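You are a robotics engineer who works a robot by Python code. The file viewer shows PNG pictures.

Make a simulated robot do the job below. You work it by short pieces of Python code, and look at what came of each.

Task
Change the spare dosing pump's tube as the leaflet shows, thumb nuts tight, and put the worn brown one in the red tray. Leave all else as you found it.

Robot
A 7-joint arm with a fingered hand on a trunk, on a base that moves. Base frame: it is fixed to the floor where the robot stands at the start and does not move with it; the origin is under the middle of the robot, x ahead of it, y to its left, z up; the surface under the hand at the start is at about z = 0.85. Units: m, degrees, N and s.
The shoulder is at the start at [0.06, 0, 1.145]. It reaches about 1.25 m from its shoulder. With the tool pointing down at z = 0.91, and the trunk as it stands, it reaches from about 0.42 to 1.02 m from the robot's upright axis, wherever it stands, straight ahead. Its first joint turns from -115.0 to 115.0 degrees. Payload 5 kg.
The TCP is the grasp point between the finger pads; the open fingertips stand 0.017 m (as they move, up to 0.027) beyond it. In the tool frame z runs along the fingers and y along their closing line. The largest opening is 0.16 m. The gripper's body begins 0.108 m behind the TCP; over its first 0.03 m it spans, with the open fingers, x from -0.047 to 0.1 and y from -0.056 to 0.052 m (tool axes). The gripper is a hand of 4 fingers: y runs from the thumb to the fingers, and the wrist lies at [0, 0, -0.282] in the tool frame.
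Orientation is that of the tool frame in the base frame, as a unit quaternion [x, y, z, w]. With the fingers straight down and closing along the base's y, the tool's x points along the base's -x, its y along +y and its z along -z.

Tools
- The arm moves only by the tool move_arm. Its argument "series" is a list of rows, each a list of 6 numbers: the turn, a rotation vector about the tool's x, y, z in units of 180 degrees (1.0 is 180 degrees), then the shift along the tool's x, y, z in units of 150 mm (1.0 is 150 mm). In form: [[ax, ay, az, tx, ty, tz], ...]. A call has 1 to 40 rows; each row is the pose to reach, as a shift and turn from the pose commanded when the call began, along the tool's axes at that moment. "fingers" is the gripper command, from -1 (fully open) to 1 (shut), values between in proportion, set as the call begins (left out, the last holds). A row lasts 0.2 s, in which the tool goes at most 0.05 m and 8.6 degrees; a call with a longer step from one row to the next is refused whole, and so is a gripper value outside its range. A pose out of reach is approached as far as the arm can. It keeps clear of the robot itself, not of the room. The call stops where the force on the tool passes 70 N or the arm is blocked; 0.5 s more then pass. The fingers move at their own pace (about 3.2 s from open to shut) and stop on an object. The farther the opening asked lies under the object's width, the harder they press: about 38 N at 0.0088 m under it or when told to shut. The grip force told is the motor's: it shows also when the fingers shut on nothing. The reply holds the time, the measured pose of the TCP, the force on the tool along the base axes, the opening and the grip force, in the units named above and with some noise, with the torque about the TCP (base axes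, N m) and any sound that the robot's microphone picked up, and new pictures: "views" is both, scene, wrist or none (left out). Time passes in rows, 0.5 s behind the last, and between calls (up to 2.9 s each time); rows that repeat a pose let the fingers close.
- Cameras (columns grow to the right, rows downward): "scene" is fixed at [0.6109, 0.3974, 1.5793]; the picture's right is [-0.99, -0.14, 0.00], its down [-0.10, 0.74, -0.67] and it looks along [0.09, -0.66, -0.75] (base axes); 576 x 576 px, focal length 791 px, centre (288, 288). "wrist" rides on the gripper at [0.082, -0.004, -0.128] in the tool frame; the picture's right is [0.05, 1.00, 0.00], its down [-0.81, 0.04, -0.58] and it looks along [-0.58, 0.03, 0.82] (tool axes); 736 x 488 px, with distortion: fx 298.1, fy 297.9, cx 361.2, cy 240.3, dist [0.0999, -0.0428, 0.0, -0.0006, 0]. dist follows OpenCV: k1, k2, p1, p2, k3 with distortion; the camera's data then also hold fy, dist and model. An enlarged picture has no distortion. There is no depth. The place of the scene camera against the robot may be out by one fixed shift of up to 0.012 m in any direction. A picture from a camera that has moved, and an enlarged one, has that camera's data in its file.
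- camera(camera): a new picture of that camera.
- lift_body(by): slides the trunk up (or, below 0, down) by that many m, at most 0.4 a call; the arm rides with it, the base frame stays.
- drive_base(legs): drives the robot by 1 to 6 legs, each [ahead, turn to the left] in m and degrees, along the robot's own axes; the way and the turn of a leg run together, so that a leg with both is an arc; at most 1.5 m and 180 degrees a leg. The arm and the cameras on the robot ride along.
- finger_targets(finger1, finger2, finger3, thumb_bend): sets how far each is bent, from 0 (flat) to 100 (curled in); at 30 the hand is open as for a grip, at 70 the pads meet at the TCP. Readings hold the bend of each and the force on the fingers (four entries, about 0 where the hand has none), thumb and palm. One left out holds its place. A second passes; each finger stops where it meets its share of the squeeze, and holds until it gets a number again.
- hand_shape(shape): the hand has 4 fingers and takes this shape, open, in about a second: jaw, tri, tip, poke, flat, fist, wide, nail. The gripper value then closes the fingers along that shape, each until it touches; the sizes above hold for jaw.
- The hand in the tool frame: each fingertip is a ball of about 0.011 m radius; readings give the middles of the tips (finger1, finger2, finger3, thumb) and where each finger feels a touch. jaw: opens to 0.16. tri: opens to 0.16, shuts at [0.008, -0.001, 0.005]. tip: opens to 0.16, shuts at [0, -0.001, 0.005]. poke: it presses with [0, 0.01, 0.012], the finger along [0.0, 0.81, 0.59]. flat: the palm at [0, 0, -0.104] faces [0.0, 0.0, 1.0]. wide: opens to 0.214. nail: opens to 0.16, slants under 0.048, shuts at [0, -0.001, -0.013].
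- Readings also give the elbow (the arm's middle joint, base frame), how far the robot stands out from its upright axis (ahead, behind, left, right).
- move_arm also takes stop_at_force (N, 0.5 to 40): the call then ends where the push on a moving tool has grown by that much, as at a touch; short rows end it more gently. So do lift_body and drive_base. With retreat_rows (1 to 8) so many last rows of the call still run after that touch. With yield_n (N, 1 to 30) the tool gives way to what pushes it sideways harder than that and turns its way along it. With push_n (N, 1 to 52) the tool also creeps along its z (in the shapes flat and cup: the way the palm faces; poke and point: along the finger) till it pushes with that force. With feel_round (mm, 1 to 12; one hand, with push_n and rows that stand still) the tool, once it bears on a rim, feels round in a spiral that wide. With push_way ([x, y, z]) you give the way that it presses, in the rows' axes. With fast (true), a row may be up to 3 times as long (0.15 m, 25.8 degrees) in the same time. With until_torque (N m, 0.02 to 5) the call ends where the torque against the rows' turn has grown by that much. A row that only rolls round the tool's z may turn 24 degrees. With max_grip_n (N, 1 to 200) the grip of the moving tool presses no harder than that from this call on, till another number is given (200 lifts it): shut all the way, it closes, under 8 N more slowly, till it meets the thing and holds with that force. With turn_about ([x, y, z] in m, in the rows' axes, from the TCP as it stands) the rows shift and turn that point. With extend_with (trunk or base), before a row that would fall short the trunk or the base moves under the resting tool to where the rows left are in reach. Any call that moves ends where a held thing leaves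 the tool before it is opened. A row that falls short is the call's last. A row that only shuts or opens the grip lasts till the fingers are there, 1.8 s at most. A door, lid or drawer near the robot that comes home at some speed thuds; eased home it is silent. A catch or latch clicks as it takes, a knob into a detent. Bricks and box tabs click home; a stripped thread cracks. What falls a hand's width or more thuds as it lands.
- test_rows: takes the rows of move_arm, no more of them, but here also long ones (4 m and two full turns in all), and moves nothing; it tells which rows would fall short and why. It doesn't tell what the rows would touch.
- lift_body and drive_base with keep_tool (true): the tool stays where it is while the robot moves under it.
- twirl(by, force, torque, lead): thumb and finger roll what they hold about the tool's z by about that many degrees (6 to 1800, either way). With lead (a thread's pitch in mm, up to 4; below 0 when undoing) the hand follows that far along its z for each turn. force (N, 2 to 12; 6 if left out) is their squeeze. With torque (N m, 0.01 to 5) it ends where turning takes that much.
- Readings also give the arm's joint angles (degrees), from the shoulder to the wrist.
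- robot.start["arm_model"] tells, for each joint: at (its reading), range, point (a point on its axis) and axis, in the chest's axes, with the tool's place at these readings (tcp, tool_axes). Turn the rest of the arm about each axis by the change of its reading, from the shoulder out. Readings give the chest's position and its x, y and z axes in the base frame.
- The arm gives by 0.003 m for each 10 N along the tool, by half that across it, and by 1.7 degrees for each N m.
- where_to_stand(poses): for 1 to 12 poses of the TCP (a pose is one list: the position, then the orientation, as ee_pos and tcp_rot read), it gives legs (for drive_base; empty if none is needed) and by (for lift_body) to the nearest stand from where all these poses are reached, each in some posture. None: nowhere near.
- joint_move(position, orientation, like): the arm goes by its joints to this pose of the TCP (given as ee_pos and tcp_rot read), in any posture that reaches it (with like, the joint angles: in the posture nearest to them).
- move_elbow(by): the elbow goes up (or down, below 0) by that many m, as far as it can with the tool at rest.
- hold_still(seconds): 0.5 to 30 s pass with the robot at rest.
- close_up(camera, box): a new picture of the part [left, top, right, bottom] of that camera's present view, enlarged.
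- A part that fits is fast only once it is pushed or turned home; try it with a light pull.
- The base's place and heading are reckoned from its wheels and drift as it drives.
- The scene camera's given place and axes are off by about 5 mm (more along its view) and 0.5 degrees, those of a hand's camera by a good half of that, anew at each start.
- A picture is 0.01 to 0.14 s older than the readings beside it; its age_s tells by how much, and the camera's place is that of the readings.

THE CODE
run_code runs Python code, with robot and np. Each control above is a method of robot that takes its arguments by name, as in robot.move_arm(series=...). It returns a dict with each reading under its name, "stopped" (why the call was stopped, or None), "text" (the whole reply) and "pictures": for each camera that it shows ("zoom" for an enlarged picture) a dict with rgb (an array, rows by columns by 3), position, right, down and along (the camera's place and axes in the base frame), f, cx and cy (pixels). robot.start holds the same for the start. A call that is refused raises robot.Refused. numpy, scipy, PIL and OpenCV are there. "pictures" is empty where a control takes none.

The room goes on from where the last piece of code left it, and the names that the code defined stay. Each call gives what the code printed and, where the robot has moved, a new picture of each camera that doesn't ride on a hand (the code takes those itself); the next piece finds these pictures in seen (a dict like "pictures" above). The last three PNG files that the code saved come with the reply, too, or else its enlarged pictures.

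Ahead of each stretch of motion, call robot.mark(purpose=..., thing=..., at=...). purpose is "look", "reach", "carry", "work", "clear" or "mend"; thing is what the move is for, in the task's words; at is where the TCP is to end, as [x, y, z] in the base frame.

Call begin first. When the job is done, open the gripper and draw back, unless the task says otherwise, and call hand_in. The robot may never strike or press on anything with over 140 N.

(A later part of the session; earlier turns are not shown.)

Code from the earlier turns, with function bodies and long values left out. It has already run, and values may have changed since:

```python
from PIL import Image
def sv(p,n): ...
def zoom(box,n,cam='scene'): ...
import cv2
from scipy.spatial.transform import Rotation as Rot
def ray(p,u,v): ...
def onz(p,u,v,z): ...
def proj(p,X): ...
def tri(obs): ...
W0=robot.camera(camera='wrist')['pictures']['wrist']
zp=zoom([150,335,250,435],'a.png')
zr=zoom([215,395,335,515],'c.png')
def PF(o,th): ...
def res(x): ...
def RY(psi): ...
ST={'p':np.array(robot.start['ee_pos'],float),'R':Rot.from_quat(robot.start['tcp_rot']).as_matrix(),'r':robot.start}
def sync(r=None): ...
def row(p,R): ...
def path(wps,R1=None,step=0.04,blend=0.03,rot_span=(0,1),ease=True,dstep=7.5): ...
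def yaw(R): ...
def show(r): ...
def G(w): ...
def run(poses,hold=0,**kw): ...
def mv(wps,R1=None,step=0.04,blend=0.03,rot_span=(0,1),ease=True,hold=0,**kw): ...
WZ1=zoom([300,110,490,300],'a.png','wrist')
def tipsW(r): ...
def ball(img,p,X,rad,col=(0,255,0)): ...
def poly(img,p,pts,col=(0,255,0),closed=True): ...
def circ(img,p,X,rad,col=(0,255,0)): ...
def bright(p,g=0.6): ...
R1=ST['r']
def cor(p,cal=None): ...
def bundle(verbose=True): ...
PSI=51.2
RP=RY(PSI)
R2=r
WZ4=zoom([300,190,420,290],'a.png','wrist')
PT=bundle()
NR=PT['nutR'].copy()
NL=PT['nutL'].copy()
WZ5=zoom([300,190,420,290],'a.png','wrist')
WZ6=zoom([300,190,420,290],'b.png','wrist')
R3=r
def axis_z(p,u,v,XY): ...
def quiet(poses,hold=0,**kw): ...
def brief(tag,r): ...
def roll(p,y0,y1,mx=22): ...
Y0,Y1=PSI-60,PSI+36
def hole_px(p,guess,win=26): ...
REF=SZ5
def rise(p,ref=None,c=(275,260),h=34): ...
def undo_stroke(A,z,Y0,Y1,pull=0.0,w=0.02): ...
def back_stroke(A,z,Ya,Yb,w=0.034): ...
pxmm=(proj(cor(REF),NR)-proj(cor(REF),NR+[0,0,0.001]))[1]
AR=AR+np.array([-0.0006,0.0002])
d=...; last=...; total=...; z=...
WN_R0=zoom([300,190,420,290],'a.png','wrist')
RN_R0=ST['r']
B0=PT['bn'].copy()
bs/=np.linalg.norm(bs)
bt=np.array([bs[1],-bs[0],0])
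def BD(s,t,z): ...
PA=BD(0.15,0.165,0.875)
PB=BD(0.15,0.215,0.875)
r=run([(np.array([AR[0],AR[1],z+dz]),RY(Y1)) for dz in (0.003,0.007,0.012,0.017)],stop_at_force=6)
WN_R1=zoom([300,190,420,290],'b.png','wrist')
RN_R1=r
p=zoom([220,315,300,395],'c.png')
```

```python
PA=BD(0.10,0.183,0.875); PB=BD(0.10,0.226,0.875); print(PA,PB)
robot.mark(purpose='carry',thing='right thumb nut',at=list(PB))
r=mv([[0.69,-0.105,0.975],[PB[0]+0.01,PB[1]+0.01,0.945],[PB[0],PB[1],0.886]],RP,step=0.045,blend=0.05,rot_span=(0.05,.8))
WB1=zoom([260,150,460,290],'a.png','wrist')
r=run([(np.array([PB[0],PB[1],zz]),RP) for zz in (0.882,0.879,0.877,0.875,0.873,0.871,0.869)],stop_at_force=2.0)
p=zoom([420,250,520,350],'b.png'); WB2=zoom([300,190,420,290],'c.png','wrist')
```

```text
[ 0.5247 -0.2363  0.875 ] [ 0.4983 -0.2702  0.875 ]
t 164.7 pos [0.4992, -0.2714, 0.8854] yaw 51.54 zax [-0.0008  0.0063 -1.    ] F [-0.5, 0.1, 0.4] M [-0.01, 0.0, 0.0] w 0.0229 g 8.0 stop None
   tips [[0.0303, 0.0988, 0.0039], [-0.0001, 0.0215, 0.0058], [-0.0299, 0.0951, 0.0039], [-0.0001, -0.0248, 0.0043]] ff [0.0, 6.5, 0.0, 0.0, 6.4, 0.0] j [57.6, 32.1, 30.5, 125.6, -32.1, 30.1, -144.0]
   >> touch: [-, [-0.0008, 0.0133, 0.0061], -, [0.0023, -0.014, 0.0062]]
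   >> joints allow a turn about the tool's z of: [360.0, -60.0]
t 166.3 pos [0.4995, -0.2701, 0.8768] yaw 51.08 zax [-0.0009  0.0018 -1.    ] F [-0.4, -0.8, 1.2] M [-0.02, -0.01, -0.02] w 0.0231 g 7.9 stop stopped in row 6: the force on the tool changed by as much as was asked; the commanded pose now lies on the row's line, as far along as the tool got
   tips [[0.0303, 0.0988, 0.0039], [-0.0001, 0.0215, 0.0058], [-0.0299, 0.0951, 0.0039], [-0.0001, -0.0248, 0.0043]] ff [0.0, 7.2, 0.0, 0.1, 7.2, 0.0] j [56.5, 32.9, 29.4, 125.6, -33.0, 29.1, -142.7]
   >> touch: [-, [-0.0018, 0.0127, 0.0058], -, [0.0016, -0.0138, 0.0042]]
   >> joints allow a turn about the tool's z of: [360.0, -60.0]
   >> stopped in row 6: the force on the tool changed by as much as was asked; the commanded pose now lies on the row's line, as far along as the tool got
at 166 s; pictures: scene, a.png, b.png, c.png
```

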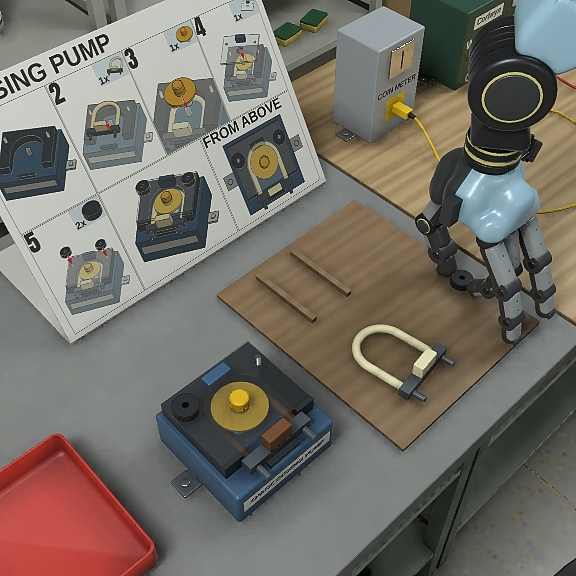

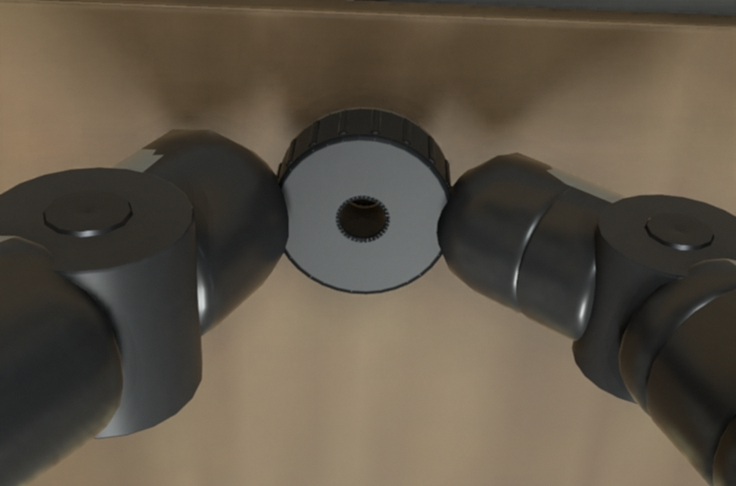

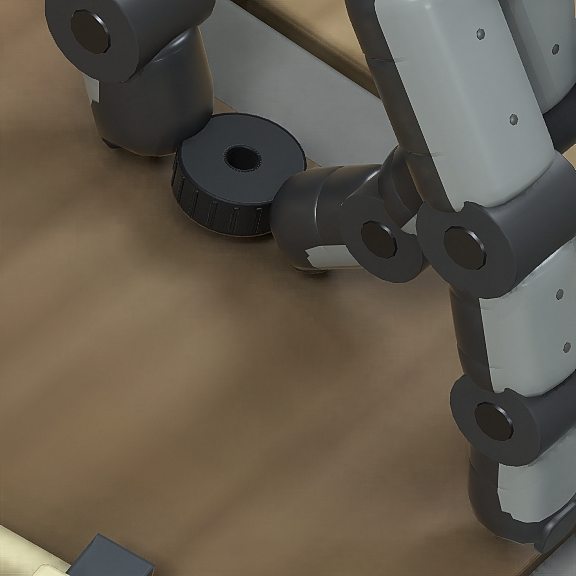

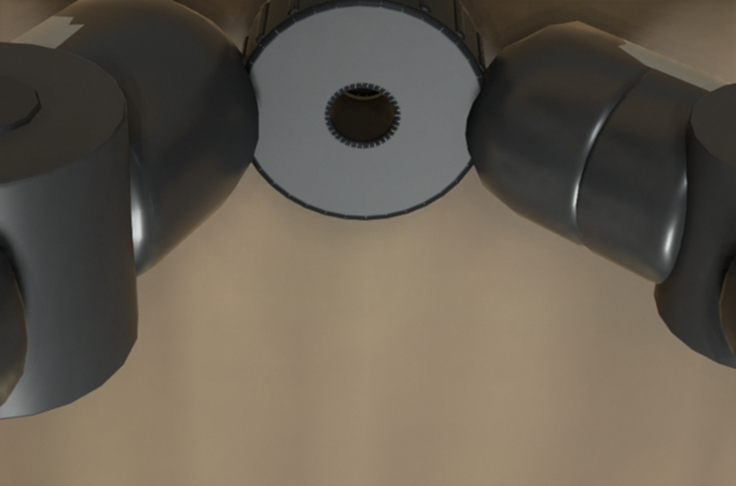

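```python
PBr=ST['p'].copy()
robot.mark(purpose='clear',thing='right thumb nut',at=[PBr[0],PBr[1],0.91])
r=quiet([(PBr,ST['R'])],fingers=G(0.040)); brief('open',r)
AL=np.array([0.7755,-0.0001]); Y0L=PSI-33
robot.mark(purpose='reach',thing='left thumb nut',at=[AL[0],AL[1],0.9435])
r=mv([[PBr[0],PBr[1],0.94],[0.66,-0.11,0.995],[AL[0],AL[1],0.995],[AL[0],AL[1],0.956]],RY(Y0L),step=0.045,blend=0.04,rot_span=(0.15,.8))
WZ8=zoom([300,170,420,270],'a.png','wrist'); im=bright(WZ8); q=cor(WZ8); circ(im,q,[AL[0],AL[1],0.938],0.0132); Image.fromarray(im).save('a.png')
SB=zoom([420,240,500,320],'b.png')
SS=zoom([220,315,300,395],'c.png')
```

```text
open t 168.0 [0.4995, -0.2701, 0.8764] yaw 51.1 tilt 0.1 F [0.07, 0.03, 0.63] M [-0.01, 0.0, 0.0] w 0.039 ff 0.1 0.0 j7 -142.7 []
t 171.3 pos [0.7741, 0.0015, 0.9547] yaw 18.64 zax [-0.0023  0.0016 -1.    ] F [0.6, 0.6, -0.3] M [-0.01, 0.0, 0.02] w 0.0393 g 0.0 stop None
   tips [[0.0298, 0.125, -0.0157], [-0.0006, 0.0303, 0.0057], [-0.0301, 0.1248, -0.0151], [-0.0004, -0.0325, 0.004]] ff [0.0, 0.0, 0.0, 0.0, 0.0, 0.0] j [19.0, 41.2, 27.5, 93.6, -22.9, 51.1, -91.3]
   >> joints allow a turn about the tool's z of: [320.0, -110.0]
at 171 s; pictures: scene, a.png, b.png, c.png
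```

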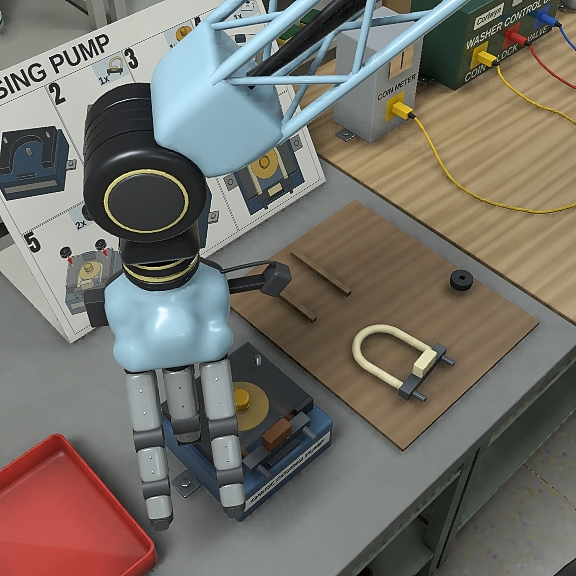

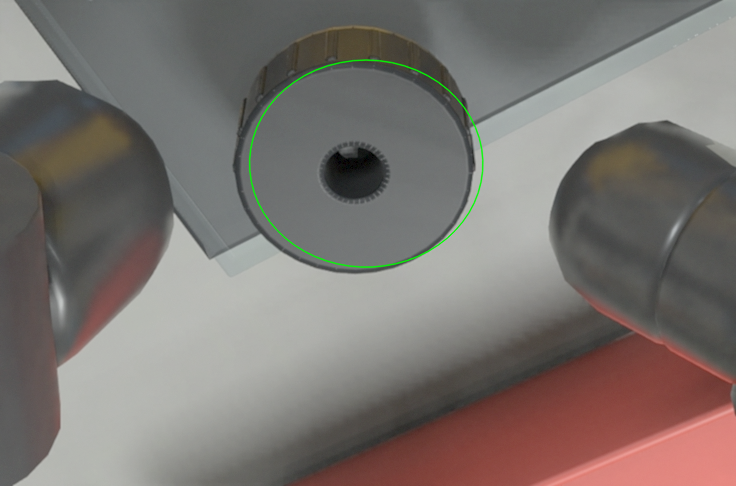

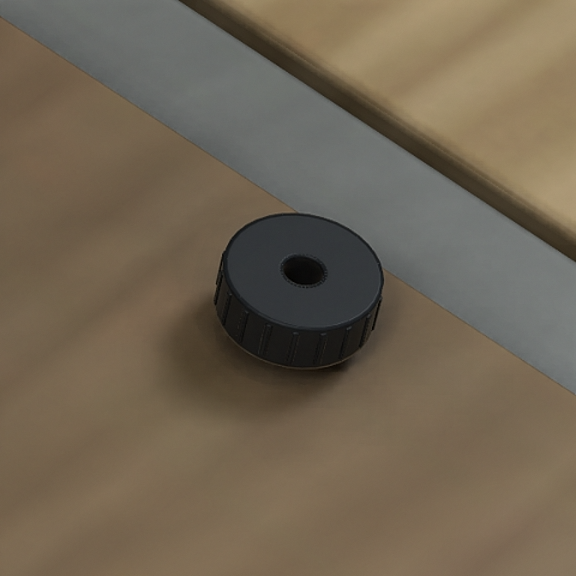

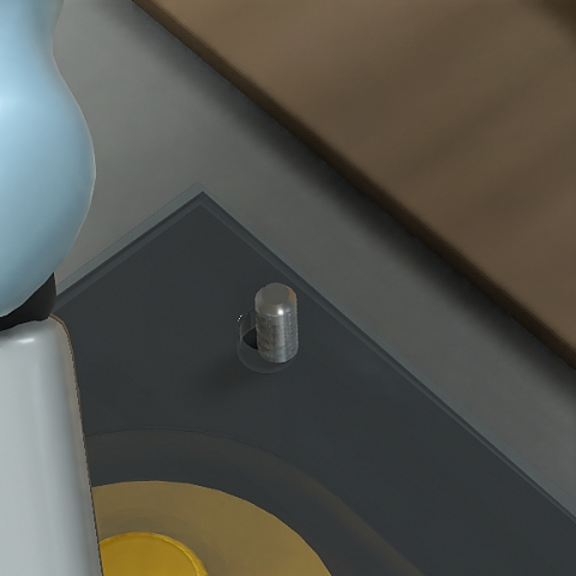

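```python
_R=Rot.from_quat(R1['tcp_rot']).as_matrix()
MT=_R.T@np.array([WZ1['right'],WZ1['down'],WZ1['along']]).T; PTc=_R.T@(WZ1['position']-np.array(R1['ee_pos']))
print(PTc, Rot.from_quat(r['tcp_rot']).as_matrix().T@(WZ8['position']-np.array(r['ee_pos'])))
def at_pose(p,pos,R):
    q=dict(p); q['position']=np.asarray(pos)+R@PTc; q['right'],q['down'],q['along']=(R@MT).T; return cor(q)
def rel(p,u,v,dz):
    q=at_pose(p,[0,0,0],np.eye(3)); return onz(q,u,v,dz)
print('right nut in grip',rel(WZ5,361,125,0.0044),rel(WN_R0,362,116,0.0056))
e=rel(WZ8,354,171,0.9555-0.938); print('left nut in tool',e, 'world by cmd',ST['p']+ST['R']@e,'by meas',np.array(r['ee_pos'])+ST['R']@e)
# re-anchor the commanded pose so that the nut is at AL
ST['p'][:2]=AL-(ST['R']@(e-[0,0.0003,0]))[:2]; ST['p'][2]=0.9555
z=0.9436
r=quiet([(np.array([AL[0],AL[1],zz]),RY(Y0L)) for zz in (0.950,0.946,z)],fingers=G(0.036)); brief('down',r)
robot.mark(purpose='work',thing='left thumb nut',at=[AL[0],AL[1],0.948])
p0=np.array([AL[0],AL[1],z]); Y1L=PSI+42
r=quiet([(p0,RY(Y0L))]+roll(p0,Y0L,Y1L,mx=13),fingers=G(0.015),max_grip_n=14); brief('turn',r); print(r['bend'],r.get('touch'))
BOXL=[145,365,225,445]
REFL=zoom(BOXL,'b.png'); im=bright(REFL); q=cor(REFL)
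for dz in (-0.010,0): circ(im,q,NL+[0,0,dz],0.0135)
Image.fromarray(im).save('b.png')
WZ9=zoom([300,190,420,290],'a.png','wrist')
```

```text
[ 0.0816 -0.0036 -0.127 ] [ 0.0819 -0.0055 -0.1281]
right nut in grip [-0.0002 -0.0007  0.0044] [ 0.0002 -0.0006  0.0056]
left nut in tool [-0.0013 -0.0015  0.0175] world by cmd [ 0.7772 -0.0011  0.9385] by meas [0.7758 0.0005 0.9372]
down t 172.4 [0.7755, -0.0001, 0.9422] yaw 18.2 tilt 0.1 F [0.3, 0.4, 0.2] M [0.02, 0.02, -0.01] w 0.0352 ff 0.0 0.0 j7 -90.8 []
turn t 174.8 [0.7752, 0.0004, 0.9421] yaw 93.8 tilt 0.2 F [-1.7, 2.5, 0.2] M [0.03, 0.04, -0.12] w 0.0221 ff 13.1 10.9 j7 -155.8 []
[26.0, 65.0, 26.0, 64.0] [None, [0.0008, 0.0149, 0.0058], [-0.0254, 0.0899, 0.0113], [-0.0013, -0.0133, 0.0051]]
at 175 s; pictures: scene, b.png, a.png
```

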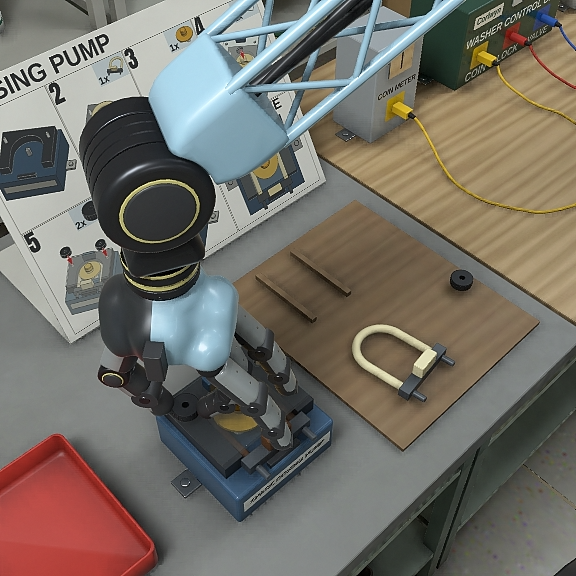

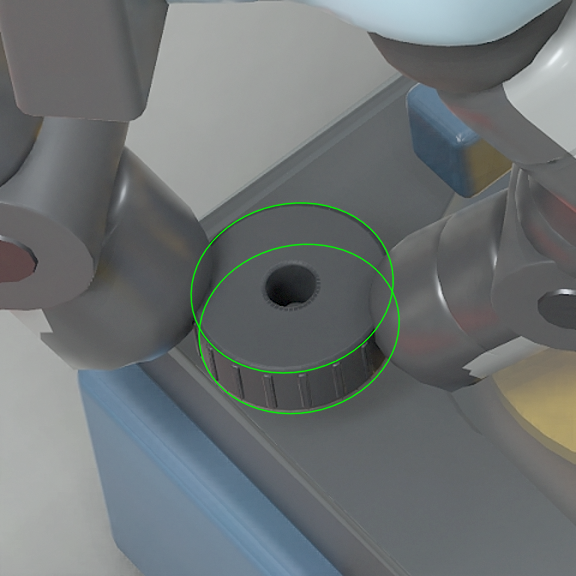

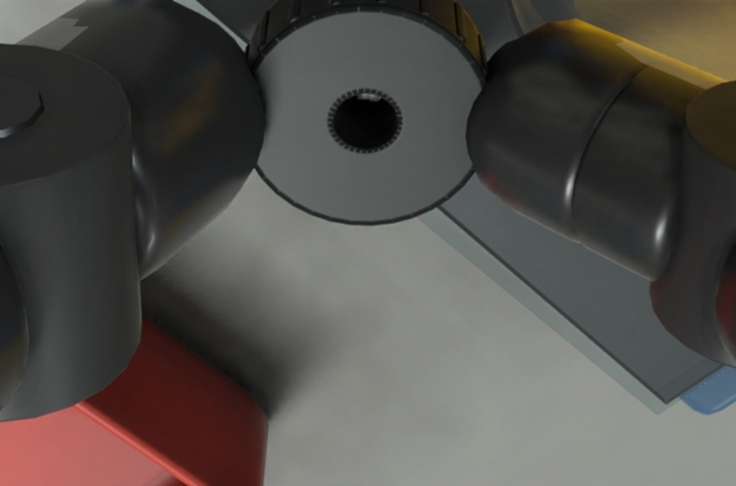

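```python
PTc=np.array([0.082,-0.004,-0.128])
Ms=[Rot.from_quat(rr['tcp_rot']).as_matrix().T@np.array([pp['right'],pp['down'],pp['along']]).T for rr,pp in [(R1,WZ1),(R2,WZ4),(R3,WZ6),(RN_R0,WN_R0),(RN_R1,WN_R1),(ST['r'],WZ9),(robot.start,W0)]]
MT=Rot.from_matrix(Ms).mean().as_matrix(); print(MT.T,[np.degrees((Rot.from_matrix(m)*Rot.from_matrix(MT).inv()).magnitude()).round(2) for m in Ms])
def campose(p):
    M=np.array([p['right'],p['down'],p['along']]).T; R=Rot.from_matrix(M@MT.T).as_matrix(); return np.asarray(p['position'])-R@PTc,R
for rr,pp in [(R1,WZ1),(R2,WZ4),(R3,WZ6),(RN_R0,WN_R0),(RN_R1,WN_R1),(ST['r'],WZ9)]: print(campose(pp)[0],rr['ee_pos'])
for i in range(2): print(campose(robot.camera(camera='wrist')['pictures']['wrist'])[0])
ST['p'][2]-=0.0012; z=0.9443
last=0; totalL=75; Ycur=Y1L; Y1L=PSI+38
for k in range(3):
    r=back_stroke(AL,z,Ycur,Y0L); Ycur=Y1L
    r=undo_stroke(AL,z,Y0L,Y1L); totalL+=Y1L-Y0L; print('   ',r.get('touch'))
    p=zoom(BOXL,'b.png'); d=rise(p,REFL,(292,285)); print('   total',totalL,'rise px',d, campose(robot.camera(camera='wrist')['pictures']['wrist'])[0])
    if abs(d[1]-last+0.8)>0.55 or r['stopped']: break
    last=d[1]; z+=0.0002
```

```text
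[[ 0.0512  0.9987 -0.0007]
 [-0.8156  0.0414 -0.5771]
 [-0.5763  0.0301  0.8167]] [np.float64(0.07), np.float64(0.11), np.float64(0.1), np.float64(0.1), np.float64(0.16), np.float64(0.06), np.float64(0.09)]
[ 0.7079 -0.0778  1.0002] [0.708, -0.0783, 1.0013]
[ 0.7148 -0.0752  0.9436] [0.7154, -0.0749, 0.9431]
[ 0.7197 -0.0724  0.9428] [0.7184, -0.0736, 0.943]
[ 0.7179 -0.072   0.9475] [0.7179, -0.0731, 0.9476]
[ 0.7165 -0.0735  0.9641] [0.7156, -0.0729, 0.9652]
[ 0.7759 -0.0015  0.9427] [0.7752, 0.0004, 0.9421]
[ 0.7759 -0.0015  0.9427]
[ 0.7759 -0.0015  0.9427]
back t 177.3 [0.7762, -0.0008, 0.9443] yaw 17.9 tilt 0.3 F [-0.8, 0.8, -0.2] M [0.02, -0.01, -0.01] w 0.0338 ff 0.1 0.0 j7 -91.1 []
turn t 179.4 [0.7757, -0.0003, 0.9443] yaw 90.0 tilt 0.1 F [-3.2, 2.7, 1.7] M [-0.02, 0.03, -0.04] w 0.024 ff 8.0 4.4 j7 -152.1 []
    [None, [0.0005, 0.014, 0.0056], None, [-0.0006, -0.013, 0.0062]]
   total 146.0 rise px (-0.19, -0.73, 0.98) [ 0.7767 -0.0003  0.9452]
back t 182.3 [0.7768, -0.0007, 0.9457] yaw 18.1 tilt 0.1 F [0.3, -0.1, 0.4] M [-0.02, -0.02, 0.0] w 0.0335 ff 0.0 0.1 j7 -90.7 []
turn t 184.3 [0.7748, 0.0001, 0.9449] yaw 89.7 tilt 0.3 F [-1.4, 1.7, 0.0] M [-0.01, -0.01, -0.02] w 0.0236 ff 6.5 5.3 j7 -152.1 []
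    [None, [-0.001, 0.0125, 0.0067], None, [0.0014, -0.0136, 0.0071]]
   total 217.0 rise px (-0.05, -1.46, 0.97) [ 0.7741 -0.0007  0.9447]
back t 186.6 [0.7758, -0.0005, 0.9459] yaw 17.8 tilt 0.3 F [-0.2, 0.0, -0.9] M [0.04, -0.02, -0.01] w 0.0341 ff 0.1 0.0 j7 -90.9 []
turn t 188.5 [0.7766, -0.0, 0.9456] yaw 89.8 tilt 0.2 F [-3.1, 1.3, 0.9] M [-0.01, -0.01, 0.01] w 0.0236 ff 8.1 5.0 j7 -152.0 []
    [None, [0.0004, 0.0139, 0.0073], None, [-0.001, -0.0133, 0.0072]]
   total 288.0 rise px (-0.2, -2.18, 0.97) [0.776  0.0005 0.9456]
at 189 s; pictures: scene, b.png
```

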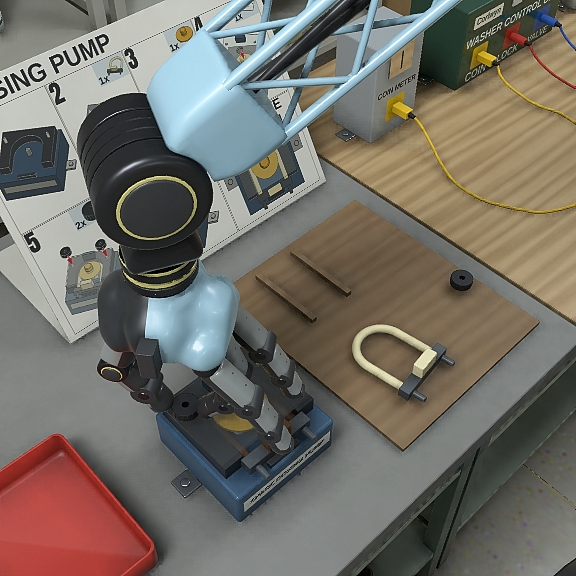

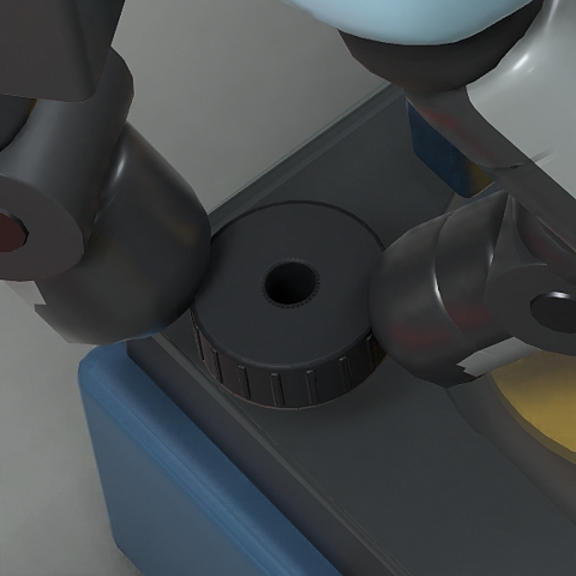

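```python
AL=AL+np.array([-0.0005,0.0004]); last=d[1]; lastx=d[0]; Y0L=PSI-40
for k in range(18):
    z+=0.0002
    r=back_stroke(AL,z,Ycur,Y0L)
    Y1L=PSI+(38 if z<0.9468 else 46); Ycur=Y1L
    r=undo_stroke(AL,z,Y0L,Y1L); totalL+=Y1L-Y0L
    p=zoom(BOXL,'b.png'); d=rise(p,REFL,(292,285)); print('   total',totalL,'rise px',d,[t is not None for t in r.get('touch')])
    if abs(d[1]-last+0.85)>0.5 or abs(d[0]-lastx)>0.8 or r['stopped'] or d[1]<-16.2: break
    last=d[1]; lastx=d[0]
```

```text
back t 190.8 [0.7766, 0.0003, 0.9459] yaw 10.8 tilt 0.2 F [-0.4, -0.8, 0.1] M [0.04, -0.05, -0.03] w 0.0345 ff 0.0 0.0 j7 -84.2 []
turn t 192.9 [0.7754, -0.0006, 0.946] yaw 89.7 tilt 0.3 F [-1.2, 0.6, 0.3] M [-0.03, 0.01, -0.02] w 0.0241 ff 6.6 5.1 j7 -151.9 []
   total 366.0 rise px (-0.52, -3.02, 0.98) [False, True, False, True]
back t 195.2 [0.7756, 0.0002, 0.9465] yaw 10.8 tilt 0.2 F [0.3, 0.7, 0.0] M [-0.02, 0.0, -0.03] w 0.0344 ff 0.0 0.0 j7 -84.8 []
turn t 197.3 [0.7762, 0.0004, 0.9474] yaw 89.5 tilt 0.3 F [-0.4, 1.7, 1.6] M [0.02, -0.06, 0.01] w 0.0232 ff 7.3 6.1 j7 -151.8 []
   total 444.0 rise px (-0.68, -3.91, 0.97) [False, True, False, True]
back t 199.6 [0.7767, 0.0001, 0.9449] yaw 10.9 tilt 0.1 F [-0.1, 0.3, -0.1] M [-0.02, 0.01, 0.05] w 0.0344 ff 0.0 0.0 j7 -84.5 []
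turn t 201.7 [0.7753, 0.0003, 0.9462] yaw 89.8 tilt 0.3 F [-1.7, 1.9, -0.3] M [-0.01, 0.04, -0.06] w 0.0237 ff 6.8 5.3 j7 -151.9 []
   total 522.0 rise px (-0.73, -4.83, 0.98) [False, True, False, True]
back t 204.0 [0.7772, 0.0011, 0.9467] yaw 10.9 tilt 0.2 F [-0.6, -0.1, 0.6] M [-0.04, 0.01, -0.01] w 0.0342 ff 0.0 0.0 j7 -84.9 []
turn t 206.1 [0.7753, 0.0001, 0.9461] yaw 89.8 tilt 0.2 F [-2.0, 3.0, 1.9] M [-0.03, 0.03, -0.02] w 0.0222 ff 8.5 6.4 j7 -152.0 []
   total 600.0 rise px (-0.91, -5.76, 0.98) [False, True, False, True]
back t 208.4 [0.7753, -0.0004, 0.9461] yaw 11.1 tilt 0.3 F [0.1, -0.1, 0.0] M [-0.05, -0.03, 0.02] w 0.0341 ff 0.1 0.0 j7 -84.9 []
turn t 210.5 [0.7752, -0.0004, 0.9463] yaw 89.8 tilt 0.4 F [-2.4, -0.5, 1.3] M [0.02, 0.03, -0.04] w 0.0232 ff 8.3 5.4 j7 -152.5 []
   total 678.0 rise px (-0.9, -6.58, 0.97) [False, True, False, True]
back t 212.8 [0.7763, 0.0002, 0.9467] yaw 10.7 tilt 0.3 F [-0.4, -0.4, 0.2] M [0.02, 0.02, -0.01] w 0.0351 ff 0.0 0.0 j7 -84.1 []
turn t 215.0 [0.7755, -0.0003, 0.9471] yaw 89.7 tilt 0.3 F [-1.3, 1.5, 0.7] M [0.0, 0.0, -0.04] w 0.0222 ff 7.4 5.9 j7 -151.9 []
   total 756.0 rise px (-1.12, -7.52, 0.98) [False, True, False, True]
back t 217.4 [0.7765, -0.0006, 0.9469] yaw 11.3 tilt 0.2 F [-0.1, 0.3, 1.2] M [0.0, 0.02, -0.01] w 0.034 ff 0.0 0.0 j7 -84.6 []
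turn t 219.5 [0.7752, -0.0007, 0.9473] yaw 89.7 tilt 0.5 F [-2.9, 0.6, 0.2] M [-0.01, 0.0, -0.06] w 0.0247 ff 7.9 4.1 j7 -151.7 []
   total 834.0 rise px (-1.24, -8.32, 0.97) [False, True, False, True]
back t 222.0 [0.7765, 0.0015, 0.9474] yaw 11.0 tilt 0.2 F [0.0, 0.8, 1.0] M [-0.06, -0.02, 0.01] w 0.0334 ff 0.0 0.0 j7 -84.7 []
turn t 224.1 [0.7764, 0.0011, 0.9478] yaw 89.6 tilt 0.2 F [-0.3, -0.3, 0.0] M [0.01, 0.0, -0.05] w 0.0225 ff 7.1 6.3 j7 -151.3 []
   total 912.0 rise px (-1.53, -9.16, 0.98) [False, True, False, True]
back t 226.4 [0.7762, -0.001, 0.9475] yaw 11.0 tilt 0.2 F [-0.1, 0.4, -0.1] M [-0.01, -0.05, 0.02] w 0.0339 ff 0.1 0.0 j7 -84.3 []
turn t 228.5 [0.7758, -0.0002, 0.9483] yaw 89.8 tilt 0.3 F [-1.8, 0.8, 0.3] M [-0.01, 0.03, -0.04] w 0.0221 ff 6.7 6.1 j7 -151.9 []
   total 990.0 rise px (-1.62, -10.0, 0.97) [False, True, False, True]
back t 230.8 [0.7755, -0.0008, 0.9491] yaw 11.0 tilt 0.3 F [0.2, 0.3, 0.6] M [0.07, 0.01, 0.02] w 0.0334 ff 0.0 0.0 j7 -85.0 []
turn t 232.9 [0.7747, -0.0004, 0.9497] yaw 97.7 tilt 0.3 F [-0.5, -0.5, 0.1] M [-0.01, 0.0, -0.01] w 0.0232 ff 6.1 4.9 j7 -158.9 []
   total 1076.0 rise px (-1.98, -10.92, 0.98) [False, True, False, True]
back t 235.4 [0.7745, -0.0006, 0.9473] yaw 11.0 tilt 0.2 F [-0.2, 0.5, -0.6] M [0.01, 0.03, 0.0] w 0.0343 ff 0.1 0.0 j7 -84.7 []
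turn t 237.5 [0.7762, 0.0003, 0.9497] yaw 97.9 tilt 0.1 F [-1.6, 1.1, -0.3] M [-0.02, 0.0, -0.02] w 0.0233 ff 6.7 5.3 j7 -158.7 []
   total 1162.0 rise px (-2.12, -12.03, 0.97) [False, True, False, True]
back t 239.8 [0.7765, 0.0003, 0.9484] yaw 11.1 tilt 0.1 F [-0.6, -0.1, 0.4] M [0.01, 0.03, 0.01] w 0.0336 ff 0.1 0.1 j7 -84.5 []
turn t 242.0 [0.7751, -0.0007, 0.949] yaw 97.5 tilt 0.2 F [-0.4, -0.9, -0.1] M [-0.04, 0.0, -0.05] w 0.0236 ff 6.8 5.6 j7 -158.2 []
   total 1248.0 rise px (-2.41, -12.93, 0.98) [False, True, False, True]
back t 244.5 [0.7751, 0.0001, 0.9481] yaw 10.9 tilt 0.3 F [-0.5, -0.2, -0.3] M [0.01, -0.03, 0.0] w 0.0346 ff 0.0 0.1 j7 -83.9 []
turn t 246.6 [0.7741, -0.0015, 0.9485] yaw 97.5 tilt 0.2 F [-0.5, 0.3, 0.1] M [0.04, -0.01, -0.03] w 0.0232 ff 6.3 5.4 j7 -158.5 []
   total 1334.0 rise px (-2.51, -13.92, 0.98) [False, True, False, True]
back t 249.1 [0.7761, -0.0004, 0.9482] yaw 10.8 tilt 0.3 F [-0.2, 0.2, 0.6] M [-0.01, 0.01, -0.02] w 0.0334 ff 0.0 0.0 j7 -84.5 []
turn t 251.2 [0.776, -0.0006, 0.9486] yaw 97.5 tilt 0.3 F [-0.7, -0.3, 1.2] M [0.01, 0.01, -0.05] w 0.0234 ff 6.6 4.9 j7 -158.3 []
   total 1420.0 rise px (-2.62, -14.84, 0.97) [False, True, False, True]
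back t 253.5 [0.777, -0.0022, 0.9494] yaw 11.0 tilt 0.1 F [1.1, -0.9, -0.2] M [0.04, -0.01, 0.04] w 0.034 ff 0.0 0.0 j7 -84.6 []
turn t 255.8 [0.7773, 0.0015, 0.9499] yaw 97.7 tilt 0.1 F [-0.4, 0.8, 3.5] M [0.0, -0.04, 0.03] w 0.0227 ff 7.2 6.9 j7 -158.4 []
   total 1506.0 rise px (-5.26, -14.11, 0.98) [False, True, False, True]
at 256 s; pictures: scene, b.png
```

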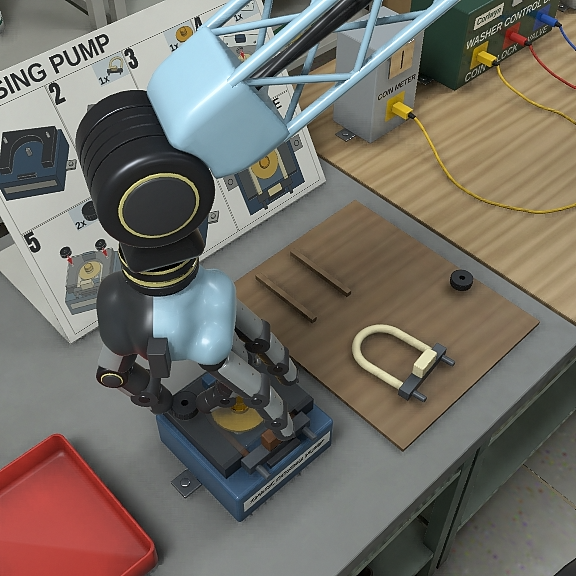

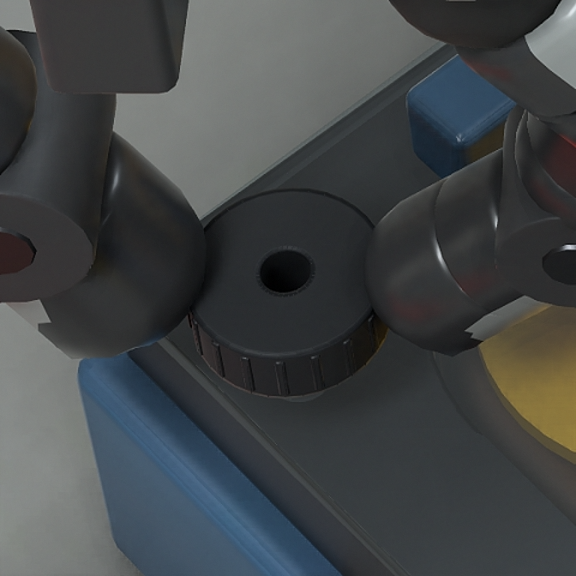

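```python
WN_L0=zoom([300,190,420,290],'a.png','wrist'); RN_L0=ST['r']
robot.mark(purpose='carry',thing='left thumb nut',at=list(PA))
r=quiet([(np.array([AL[0],AL[1],z+dz]),RY(Y1L)) for dz in (0.003,0.007,0.012,0.018)],stop_at_force=6); brief('lift',r)
assert not r['stopped']
SNL=zoom(BOXL,'a.png')
r=mv([[0.76,-0.015,0.985],[0.66,-0.11,0.985],[PA[0]+0.01,PA[1]+0.01,0.945],[PA[0],PA[1],0.888]],RP,step=0.045,blend=0.05,rot_span=(0.1,.8))
r=run([(np.array([PA[0],PA[1],zz]),RP) for zz in (0.884,0.881,0.879,0.877,0.875,0.873,0.871)],stop_at_force=2.0)
WA2=zoom([300,190,420,290],'c.png','wrist')
SC=zoom([150,330,340,520],'b.png')
```

```text
lift t 257.0 [0.7757, -0.0007, 0.9664] yaw 97.4 tilt 0.0 F [0.4, -0.3, -1.0] M [-0.01, -0.03, 0.02] w 0.0225 ff 6.2 5.7 j7 -158.9 []
t 259.9 pos [0.5248, -0.2382, 0.8908] yaw 51.08 zax [-0.0017  0.0036 -1.    ] F [-0.1, 0.7, -0.2] M [0.02, 0.0, -0.04] w 0.0219 g 8.4 stop None
   tips [[0.0297, 0.099, 0.0026], [0.0009, 0.0209, 0.0057], [-0.0291, 0.0947, 0.005], [-0.0002, -0.0233, 0.0042]] ff [0.1, 5.9, 0.0, 0.0, 5.6, 0.1] j [55.2, 33.0, 33.2, 124.5, -34.1, 31.9, -137.5]
   >> touch: [-, [0.0001, 0.0126, 0.0079], -, [-0.0012, -0.0134, 0.0079]]
   >> joints allow a turn about the tool's z of: [360.0, -60.0]
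t 261.5 pos [0.5255, -0.2376, 0.8795] yaw 51.08 zax [-0.0035  0.0027 -1.    ] F [0.1, -0.1, 0.9] M [-0.04, 0.0, 0.0] w 0.0219 g 8.0 stop stopped in row 6: the force on the tool changed by as much as was asked; the commanded pose now lies on the row's line, as far along as the tool got
   tips [[0.0297, 0.099, 0.0026], [0.0009, 0.0209, 0.0057], [-0.0291, 0.0947, 0.005], [-0.0002, -0.0233, 0.0042]] ff [0.0, 6.4, 0.0, 0.1, 6.5, 0.1] j [54.0, 34.0, 32.1, 124.6, -35.2, 30.8, -136.4]
   >> touch: [-, [-0.0003, 0.013, 0.008], -, [-0.0008, -0.0131, 0.0078]]
   >> joints allow a turn about the tool's z of: [360.0, -60.0]
   >> stopped in row 6: the force on the tool changed by as much as was asked; the commanded pose now lies on the row's line, as far along as the tool got
at 262 s; pictures: scene, a.png, c.png, b.png
```

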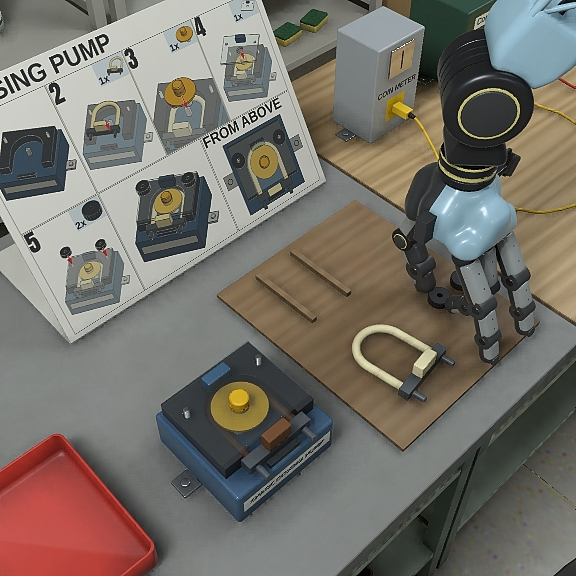

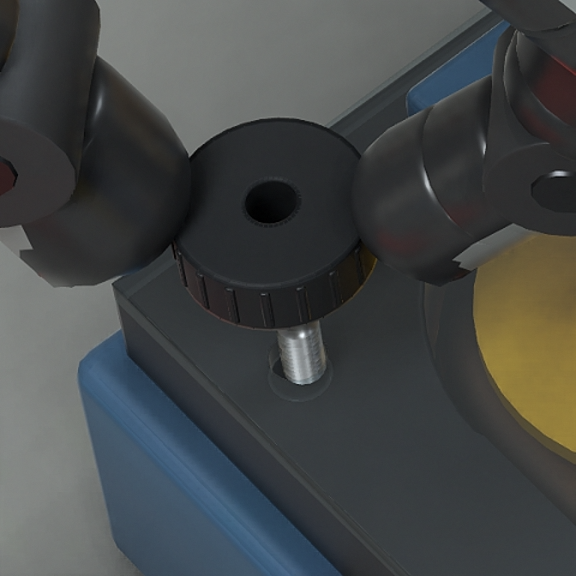

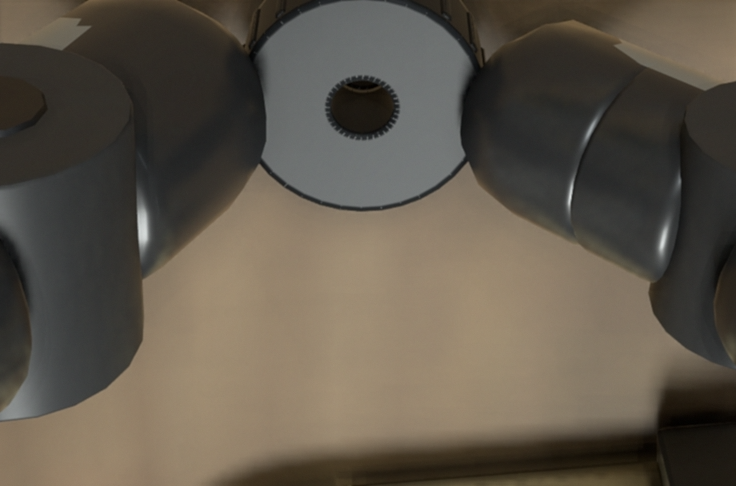

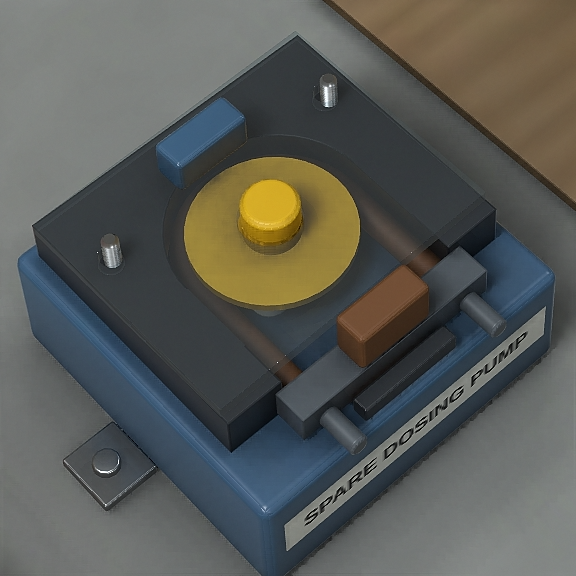

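```python
PAr=ST['p'].copy()
zp2=zoom([150,335,250,435],'b.png'); zq2=zoom([220,335,320,435],'c.png')
def match(ref,p,c,h=(50,50),s=40):
    a=np.asarray(ref['rgb']).astype(np.float32); b=np.asarray(p['rgb']).astype(np.float32)
    t=a[c[1]-h[1]:c[1]+h[1],c[0]-h[0]:c[0]+h[0]]; x0=max(0,c[0]-h[0]-s); y0=max(0,c[1]-h[1]-s)
    m=cv2.matchTemplate(b[y0:c[1]+h[1]+s,x0:c[0]+h[0]+s],t,cv2.TM_CCOEFF_NORMED); _,mx,_,(x,y)=cv2.minMaxLoc(m)
    sub=lambda a,b,c:0.5*(a-c)/(a-2*b+c)
    try: dx=sub(m[y,x-1],m[y,x],m[y,x+1]); dy=sub(m[y-1,x],m[y,x],m[y+1,x])
    except Exception: dx=dy=0
    return np.array([x0+x+dx+h[0],y0+y+dy+h[1]]),round(mx,2)
hp,sc=match(zp,zp2,(389,218),(90,75)); print('handle px',hp,sc)
H=onz(cor(zp2),*hp,PT['handle'][2]); print(H,PT['handle'],onz(cor(zp),389,218,PT['handle'][2]))
robot.mark(purpose='clear',thing='left thumb nut',at=[PAr[0],PAr[1],0.91])
r=quiet([(PAr,ST['R'])],fingers=G(0.036)); brief('open',r)
robot.mark(purpose='reach',thing='cover',at=[H[0],H[1],0.943])
r=mv([[PAr[0],PAr[1],0.94],[0.66,-0.12,0.99],[H[0],H[1],0.99],[H[0],H[1],0.955]],RP,step=0.045,blend=0.04)
WH=zoom([290,170,430,290],'a.png','wrist'); print(campose(WH)[0])
```

```text
handle px [382.8654 221.6123] 0.96
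[ 0.7538 -0.0414  0.9371] [ 0.753  -0.0424  0.9371] [ 0.7529 -0.0423  0.9371]
open t 263.2 [0.5255, -0.2377, 0.8791] yaw 51.1 tilt 0.3 F [0.01, -0.09, 0.49] M [0.01, -0.01, 0.02] w 0.0358 ff 0.1 0.0 j7 -136.4 []
t 266.1 pos [0.7538, -0.0398, 0.9534] yaw 51.18 zax [-0.0009 -0.0027 -1.    ] F [-0.1, 0.2, -0.1] M [0.0, -0.01, -0.03] w 0.0358 g 0.0 stop None
   tips [[0.0301, 0.1255, -0.0156], [-0.0007, 0.0291, 0.0059], [-0.0305, 0.1231, -0.0126], [-0.0002, -0.0313, 0.0045]] ff [0.0, 0.0, 0.0, 0.0, 0.1, 0.0] j [28.9, 41.9, 36.4, 97.1, -30.5, 51.4, -121.1]
   >> joints allow a turn about the tool's z of: [360.0, -70.0]
[ 0.7539 -0.0396  0.9537]
at 266 s; pictures: scene, b.png, c.png, a.png
```

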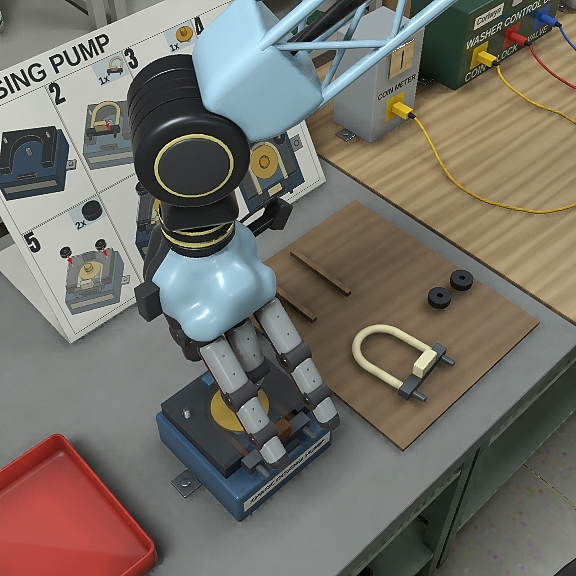

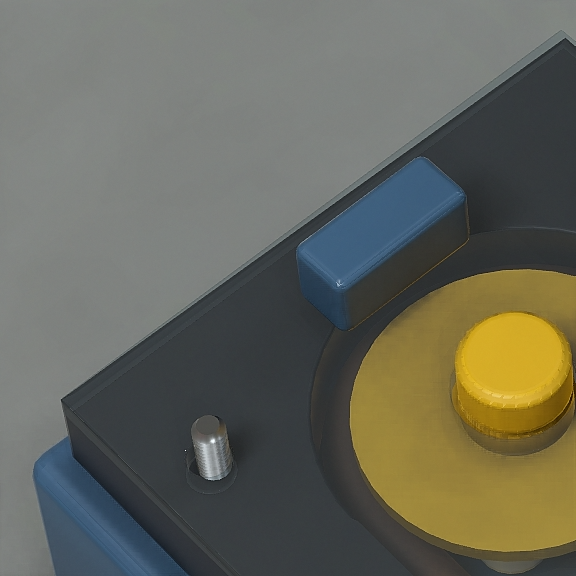

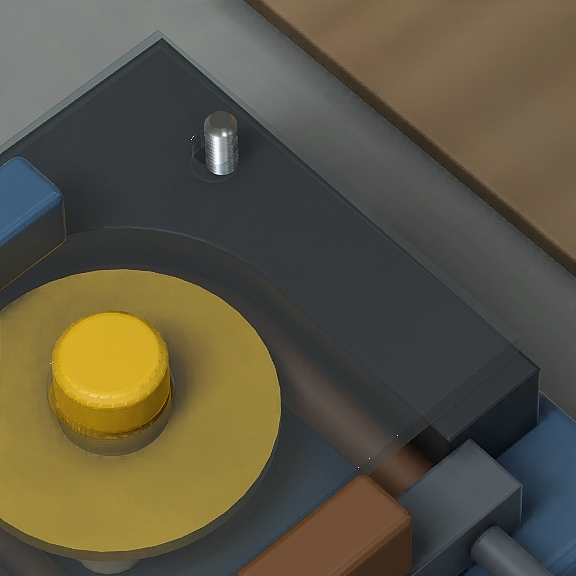

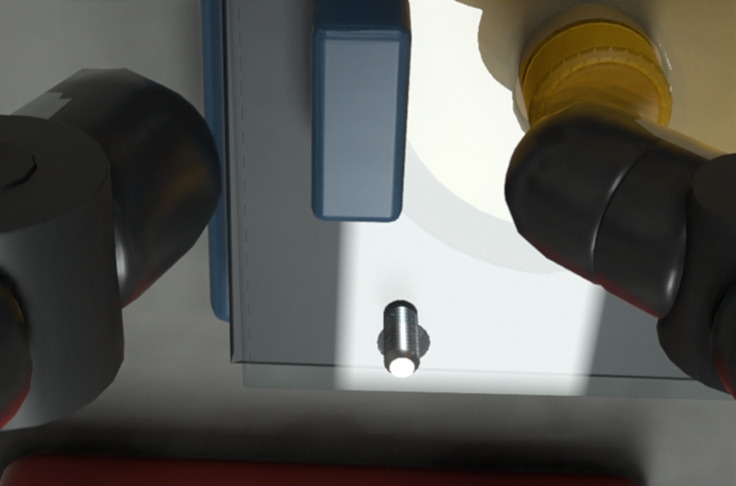

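```python
dz=0.9536-0.938
for nm,uv,d_ in [('h near-back',(312,33),dz),('h near-front',(410,33),dz),('h far-back',(312,220),dz),('h far-front',(403,221),dz),('h near edge',(361,27),dz),('knob L',(526,105),dz+.0075),('knob R',(672,105),dz+.0075),('stud top',(402,366),dz+.0055)]:
    print(nm,rel(WH,*uv,d_))
print('stud R top',axis_z(cor(zq2),220,119,NR),'stud L top',axis_z(cor(zp2),208,423,NL))
for nm,o in [('block corner',[(WN_R1,603,428),(zr,332,113)])]: print(nm,tri([(cor(p),u,v) for p,u,v in o]))
```

```text
h near-back [ 0.0149 -0.0082  0.0156]
h near-front [0.0155 0.0043 0.0156]
h far-back [-0.0132 -0.0076  0.0156]
h far-front [-0.0128  0.0052  0.0156]
h near edge [ 0.016  -0.002   0.0156]
knob L [0.0024 0.0216 0.0231]
knob R [0.0034 0.0419 0.0231]
stud top [-0.0434  0.0071  0.0211]
stud R top [ 0.7172 -0.0739  0.9305] stud L top [ 0.776  -0.0006  0.9312]
block corner (array([ 0.6808, -0.0031,  0.9302]), [0.0007, 0.0007])
at 266 s; pictures: none, as the robot has not moved
```

```python
ST['p']=np.array([0.7538,-0.0397,0.9536])
c=ST['p']+RP@np.array([0.0012,-0.0025,0])
r=quiet([(ST['p'].copy(),RP),(c,RP)],fingers=G(0.017)); brief('narrow',r)
r=run([(np.array([c[0],c[1],zz]),RP) for zz in (0.950,0.947,0.945,0.9435)],stop_at_force=2.5)
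WH2=zoom([290,170,430,290],'a.png','wrist'); print(campose(WH2)[0])
p=zoom([170,330,270,430],'b.png')
```

```text
narrow t 267.8 [0.7558, -0.0427, 0.9546] yaw 51.2 tilt 0.1 F [-0.1, 0.8, 0.3] M [0.0, -0.02, -0.03] w 0.0158 ff 0.1 0.0 j7 -121.3 []
t 269.0 pos [0.7553, -0.042, 0.9427] yaw 51.18 zax [ 0.0009 -0.0018 -1.    ] F [0.4, -0.7, 0.8] M [0.03, 0.01, 0.0] w 0.017 g 0.1 stop None
   tips [[0.0303, 0.1248, -0.0149], [-0.0002, 0.0185, 0.0056], [-0.0298, 0.1252, -0.0145], [-0.0003, -0.0212, 0.0042]] ff [0.0, 1.5, 0.1, 0.0, 0.0, 0.0] j [28.7, 42.6, 36.0, 97.1, -31.0, 50.6, -121.0]
   >> touch: [-, [0.0005, 0.0258, 0.0119], -, -]
   >> joints allow a turn about the tool's z of: [360.0, -70.0]
[ 0.756  -0.0409  0.9442]
at 269 s; pictures: scene, a.png, b.png
```

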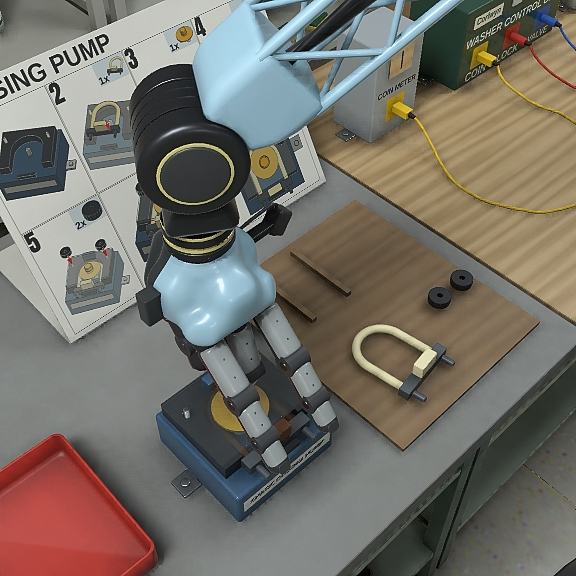

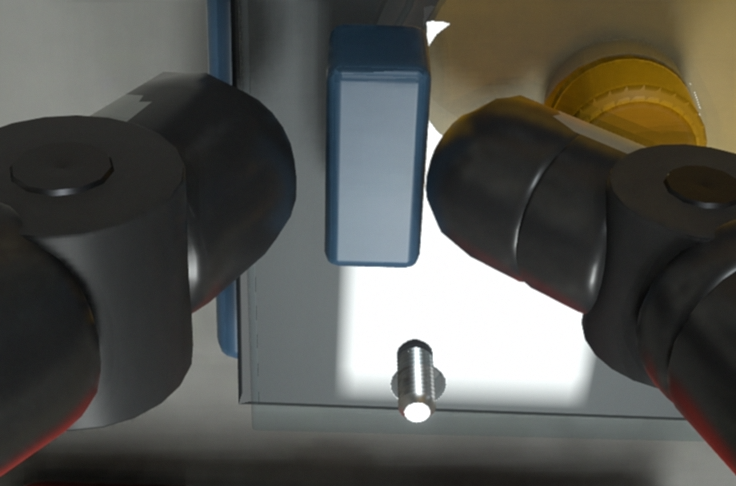

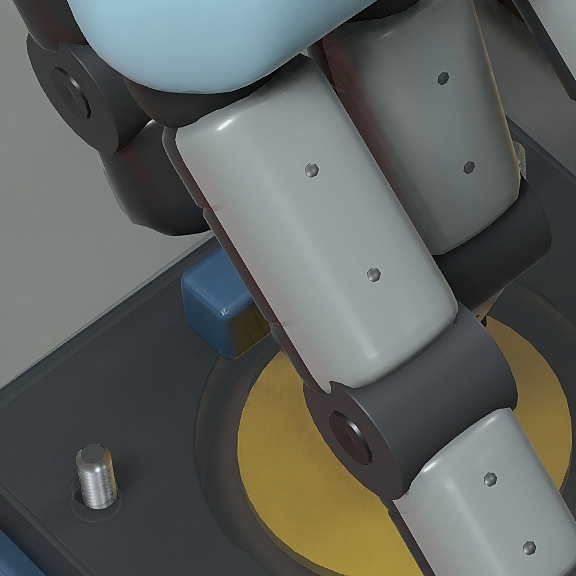

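```python
c2=ST['p']+RP@np.array([0,0.0012,0])
r=run([(ST['p'].copy(),RP),(c2,RP)],hold=1,fingers=1.0,max_grip_n=16)
WC0=zoom([250,60,500,330],'a.png','wrist'); CG=c2.copy(); RC0=r; print(campose(WC0)[0]); WC0h=zoom([290,170,430,290],'a.png','wrist')
robot.mark(purpose='carry',thing='cover',at=list(BD(0.265,0.085,0.89)))
r=run([(c2+[0,0,dz],RP) for dz in (0.003,0.007,0.012,0.018,0.025)],stop_at_force=7)
WC1=zoom([250,60,500,330],'a.png','wrist'); WC1h=zoom([290,170,430,290],'c.png','wrist')
p=zoom([145,320,335,510],'b.png')
```

```text
t 270.7 pos [0.7536, -0.0416, 0.944] yaw 51.18 zax [ 0.0009 -0.0018 -1.    ] F [0.0, -0.1, -1.2] M [0.01, 0.03, -0.02] w 0.01 g 16.1 stop None
   tips [[0.0306, 0.1023, 0.0014], [-0.0003, 0.0134, 0.0058], [-0.0301, 0.1081, -0.0005], [-0.0004, -0.0157, 0.0032]] ff [0.0, 13.9, 0.0, 0.0, 13.9, 0.1] j [28.7, 42.5, 36.0, 97.4, -31.0, 50.4, -120.8]
   >> touch: [-, [0.0, 0.0072, 0.0065], -, [0.0002, -0.0058, 0.005]]
   >> joints allow a turn about the tool's z of: [360.0, -70.0]
[ 0.7536 -0.0415  0.9428]
t 272.3 pos [0.7528, -0.041, 0.9689] yaw 51.18 zax [ 0.0009 -0.0018 -1.    ] F [-0.2, 0.1, -1.1] M [-0.01, -0.03, 0.01] w 0.01 g 15.9 stop None
   tips [[0.0302, 0.0982, 0.0036], [-0.0003, 0.0134, 0.0058], [-0.0296, 0.1079, -0.0017], [-0.0004, -0.0157, 0.0032]] ff [0.0, 14.2, 0.0, 0.0, 14.1, 0.1] j [29.4, 40.8, 37.0, 96.9, -29.8, 52.5, -121.7]
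   >> touch: [-, [-0.0007, 0.0062, 0.0058], -, [0.0005, -0.0057, 0.0051]]
   >> joints allow a turn about the tool's z of: [360.0, -70.0]
at 272 s; pictures: scene, a.png, c.png, b.png
```

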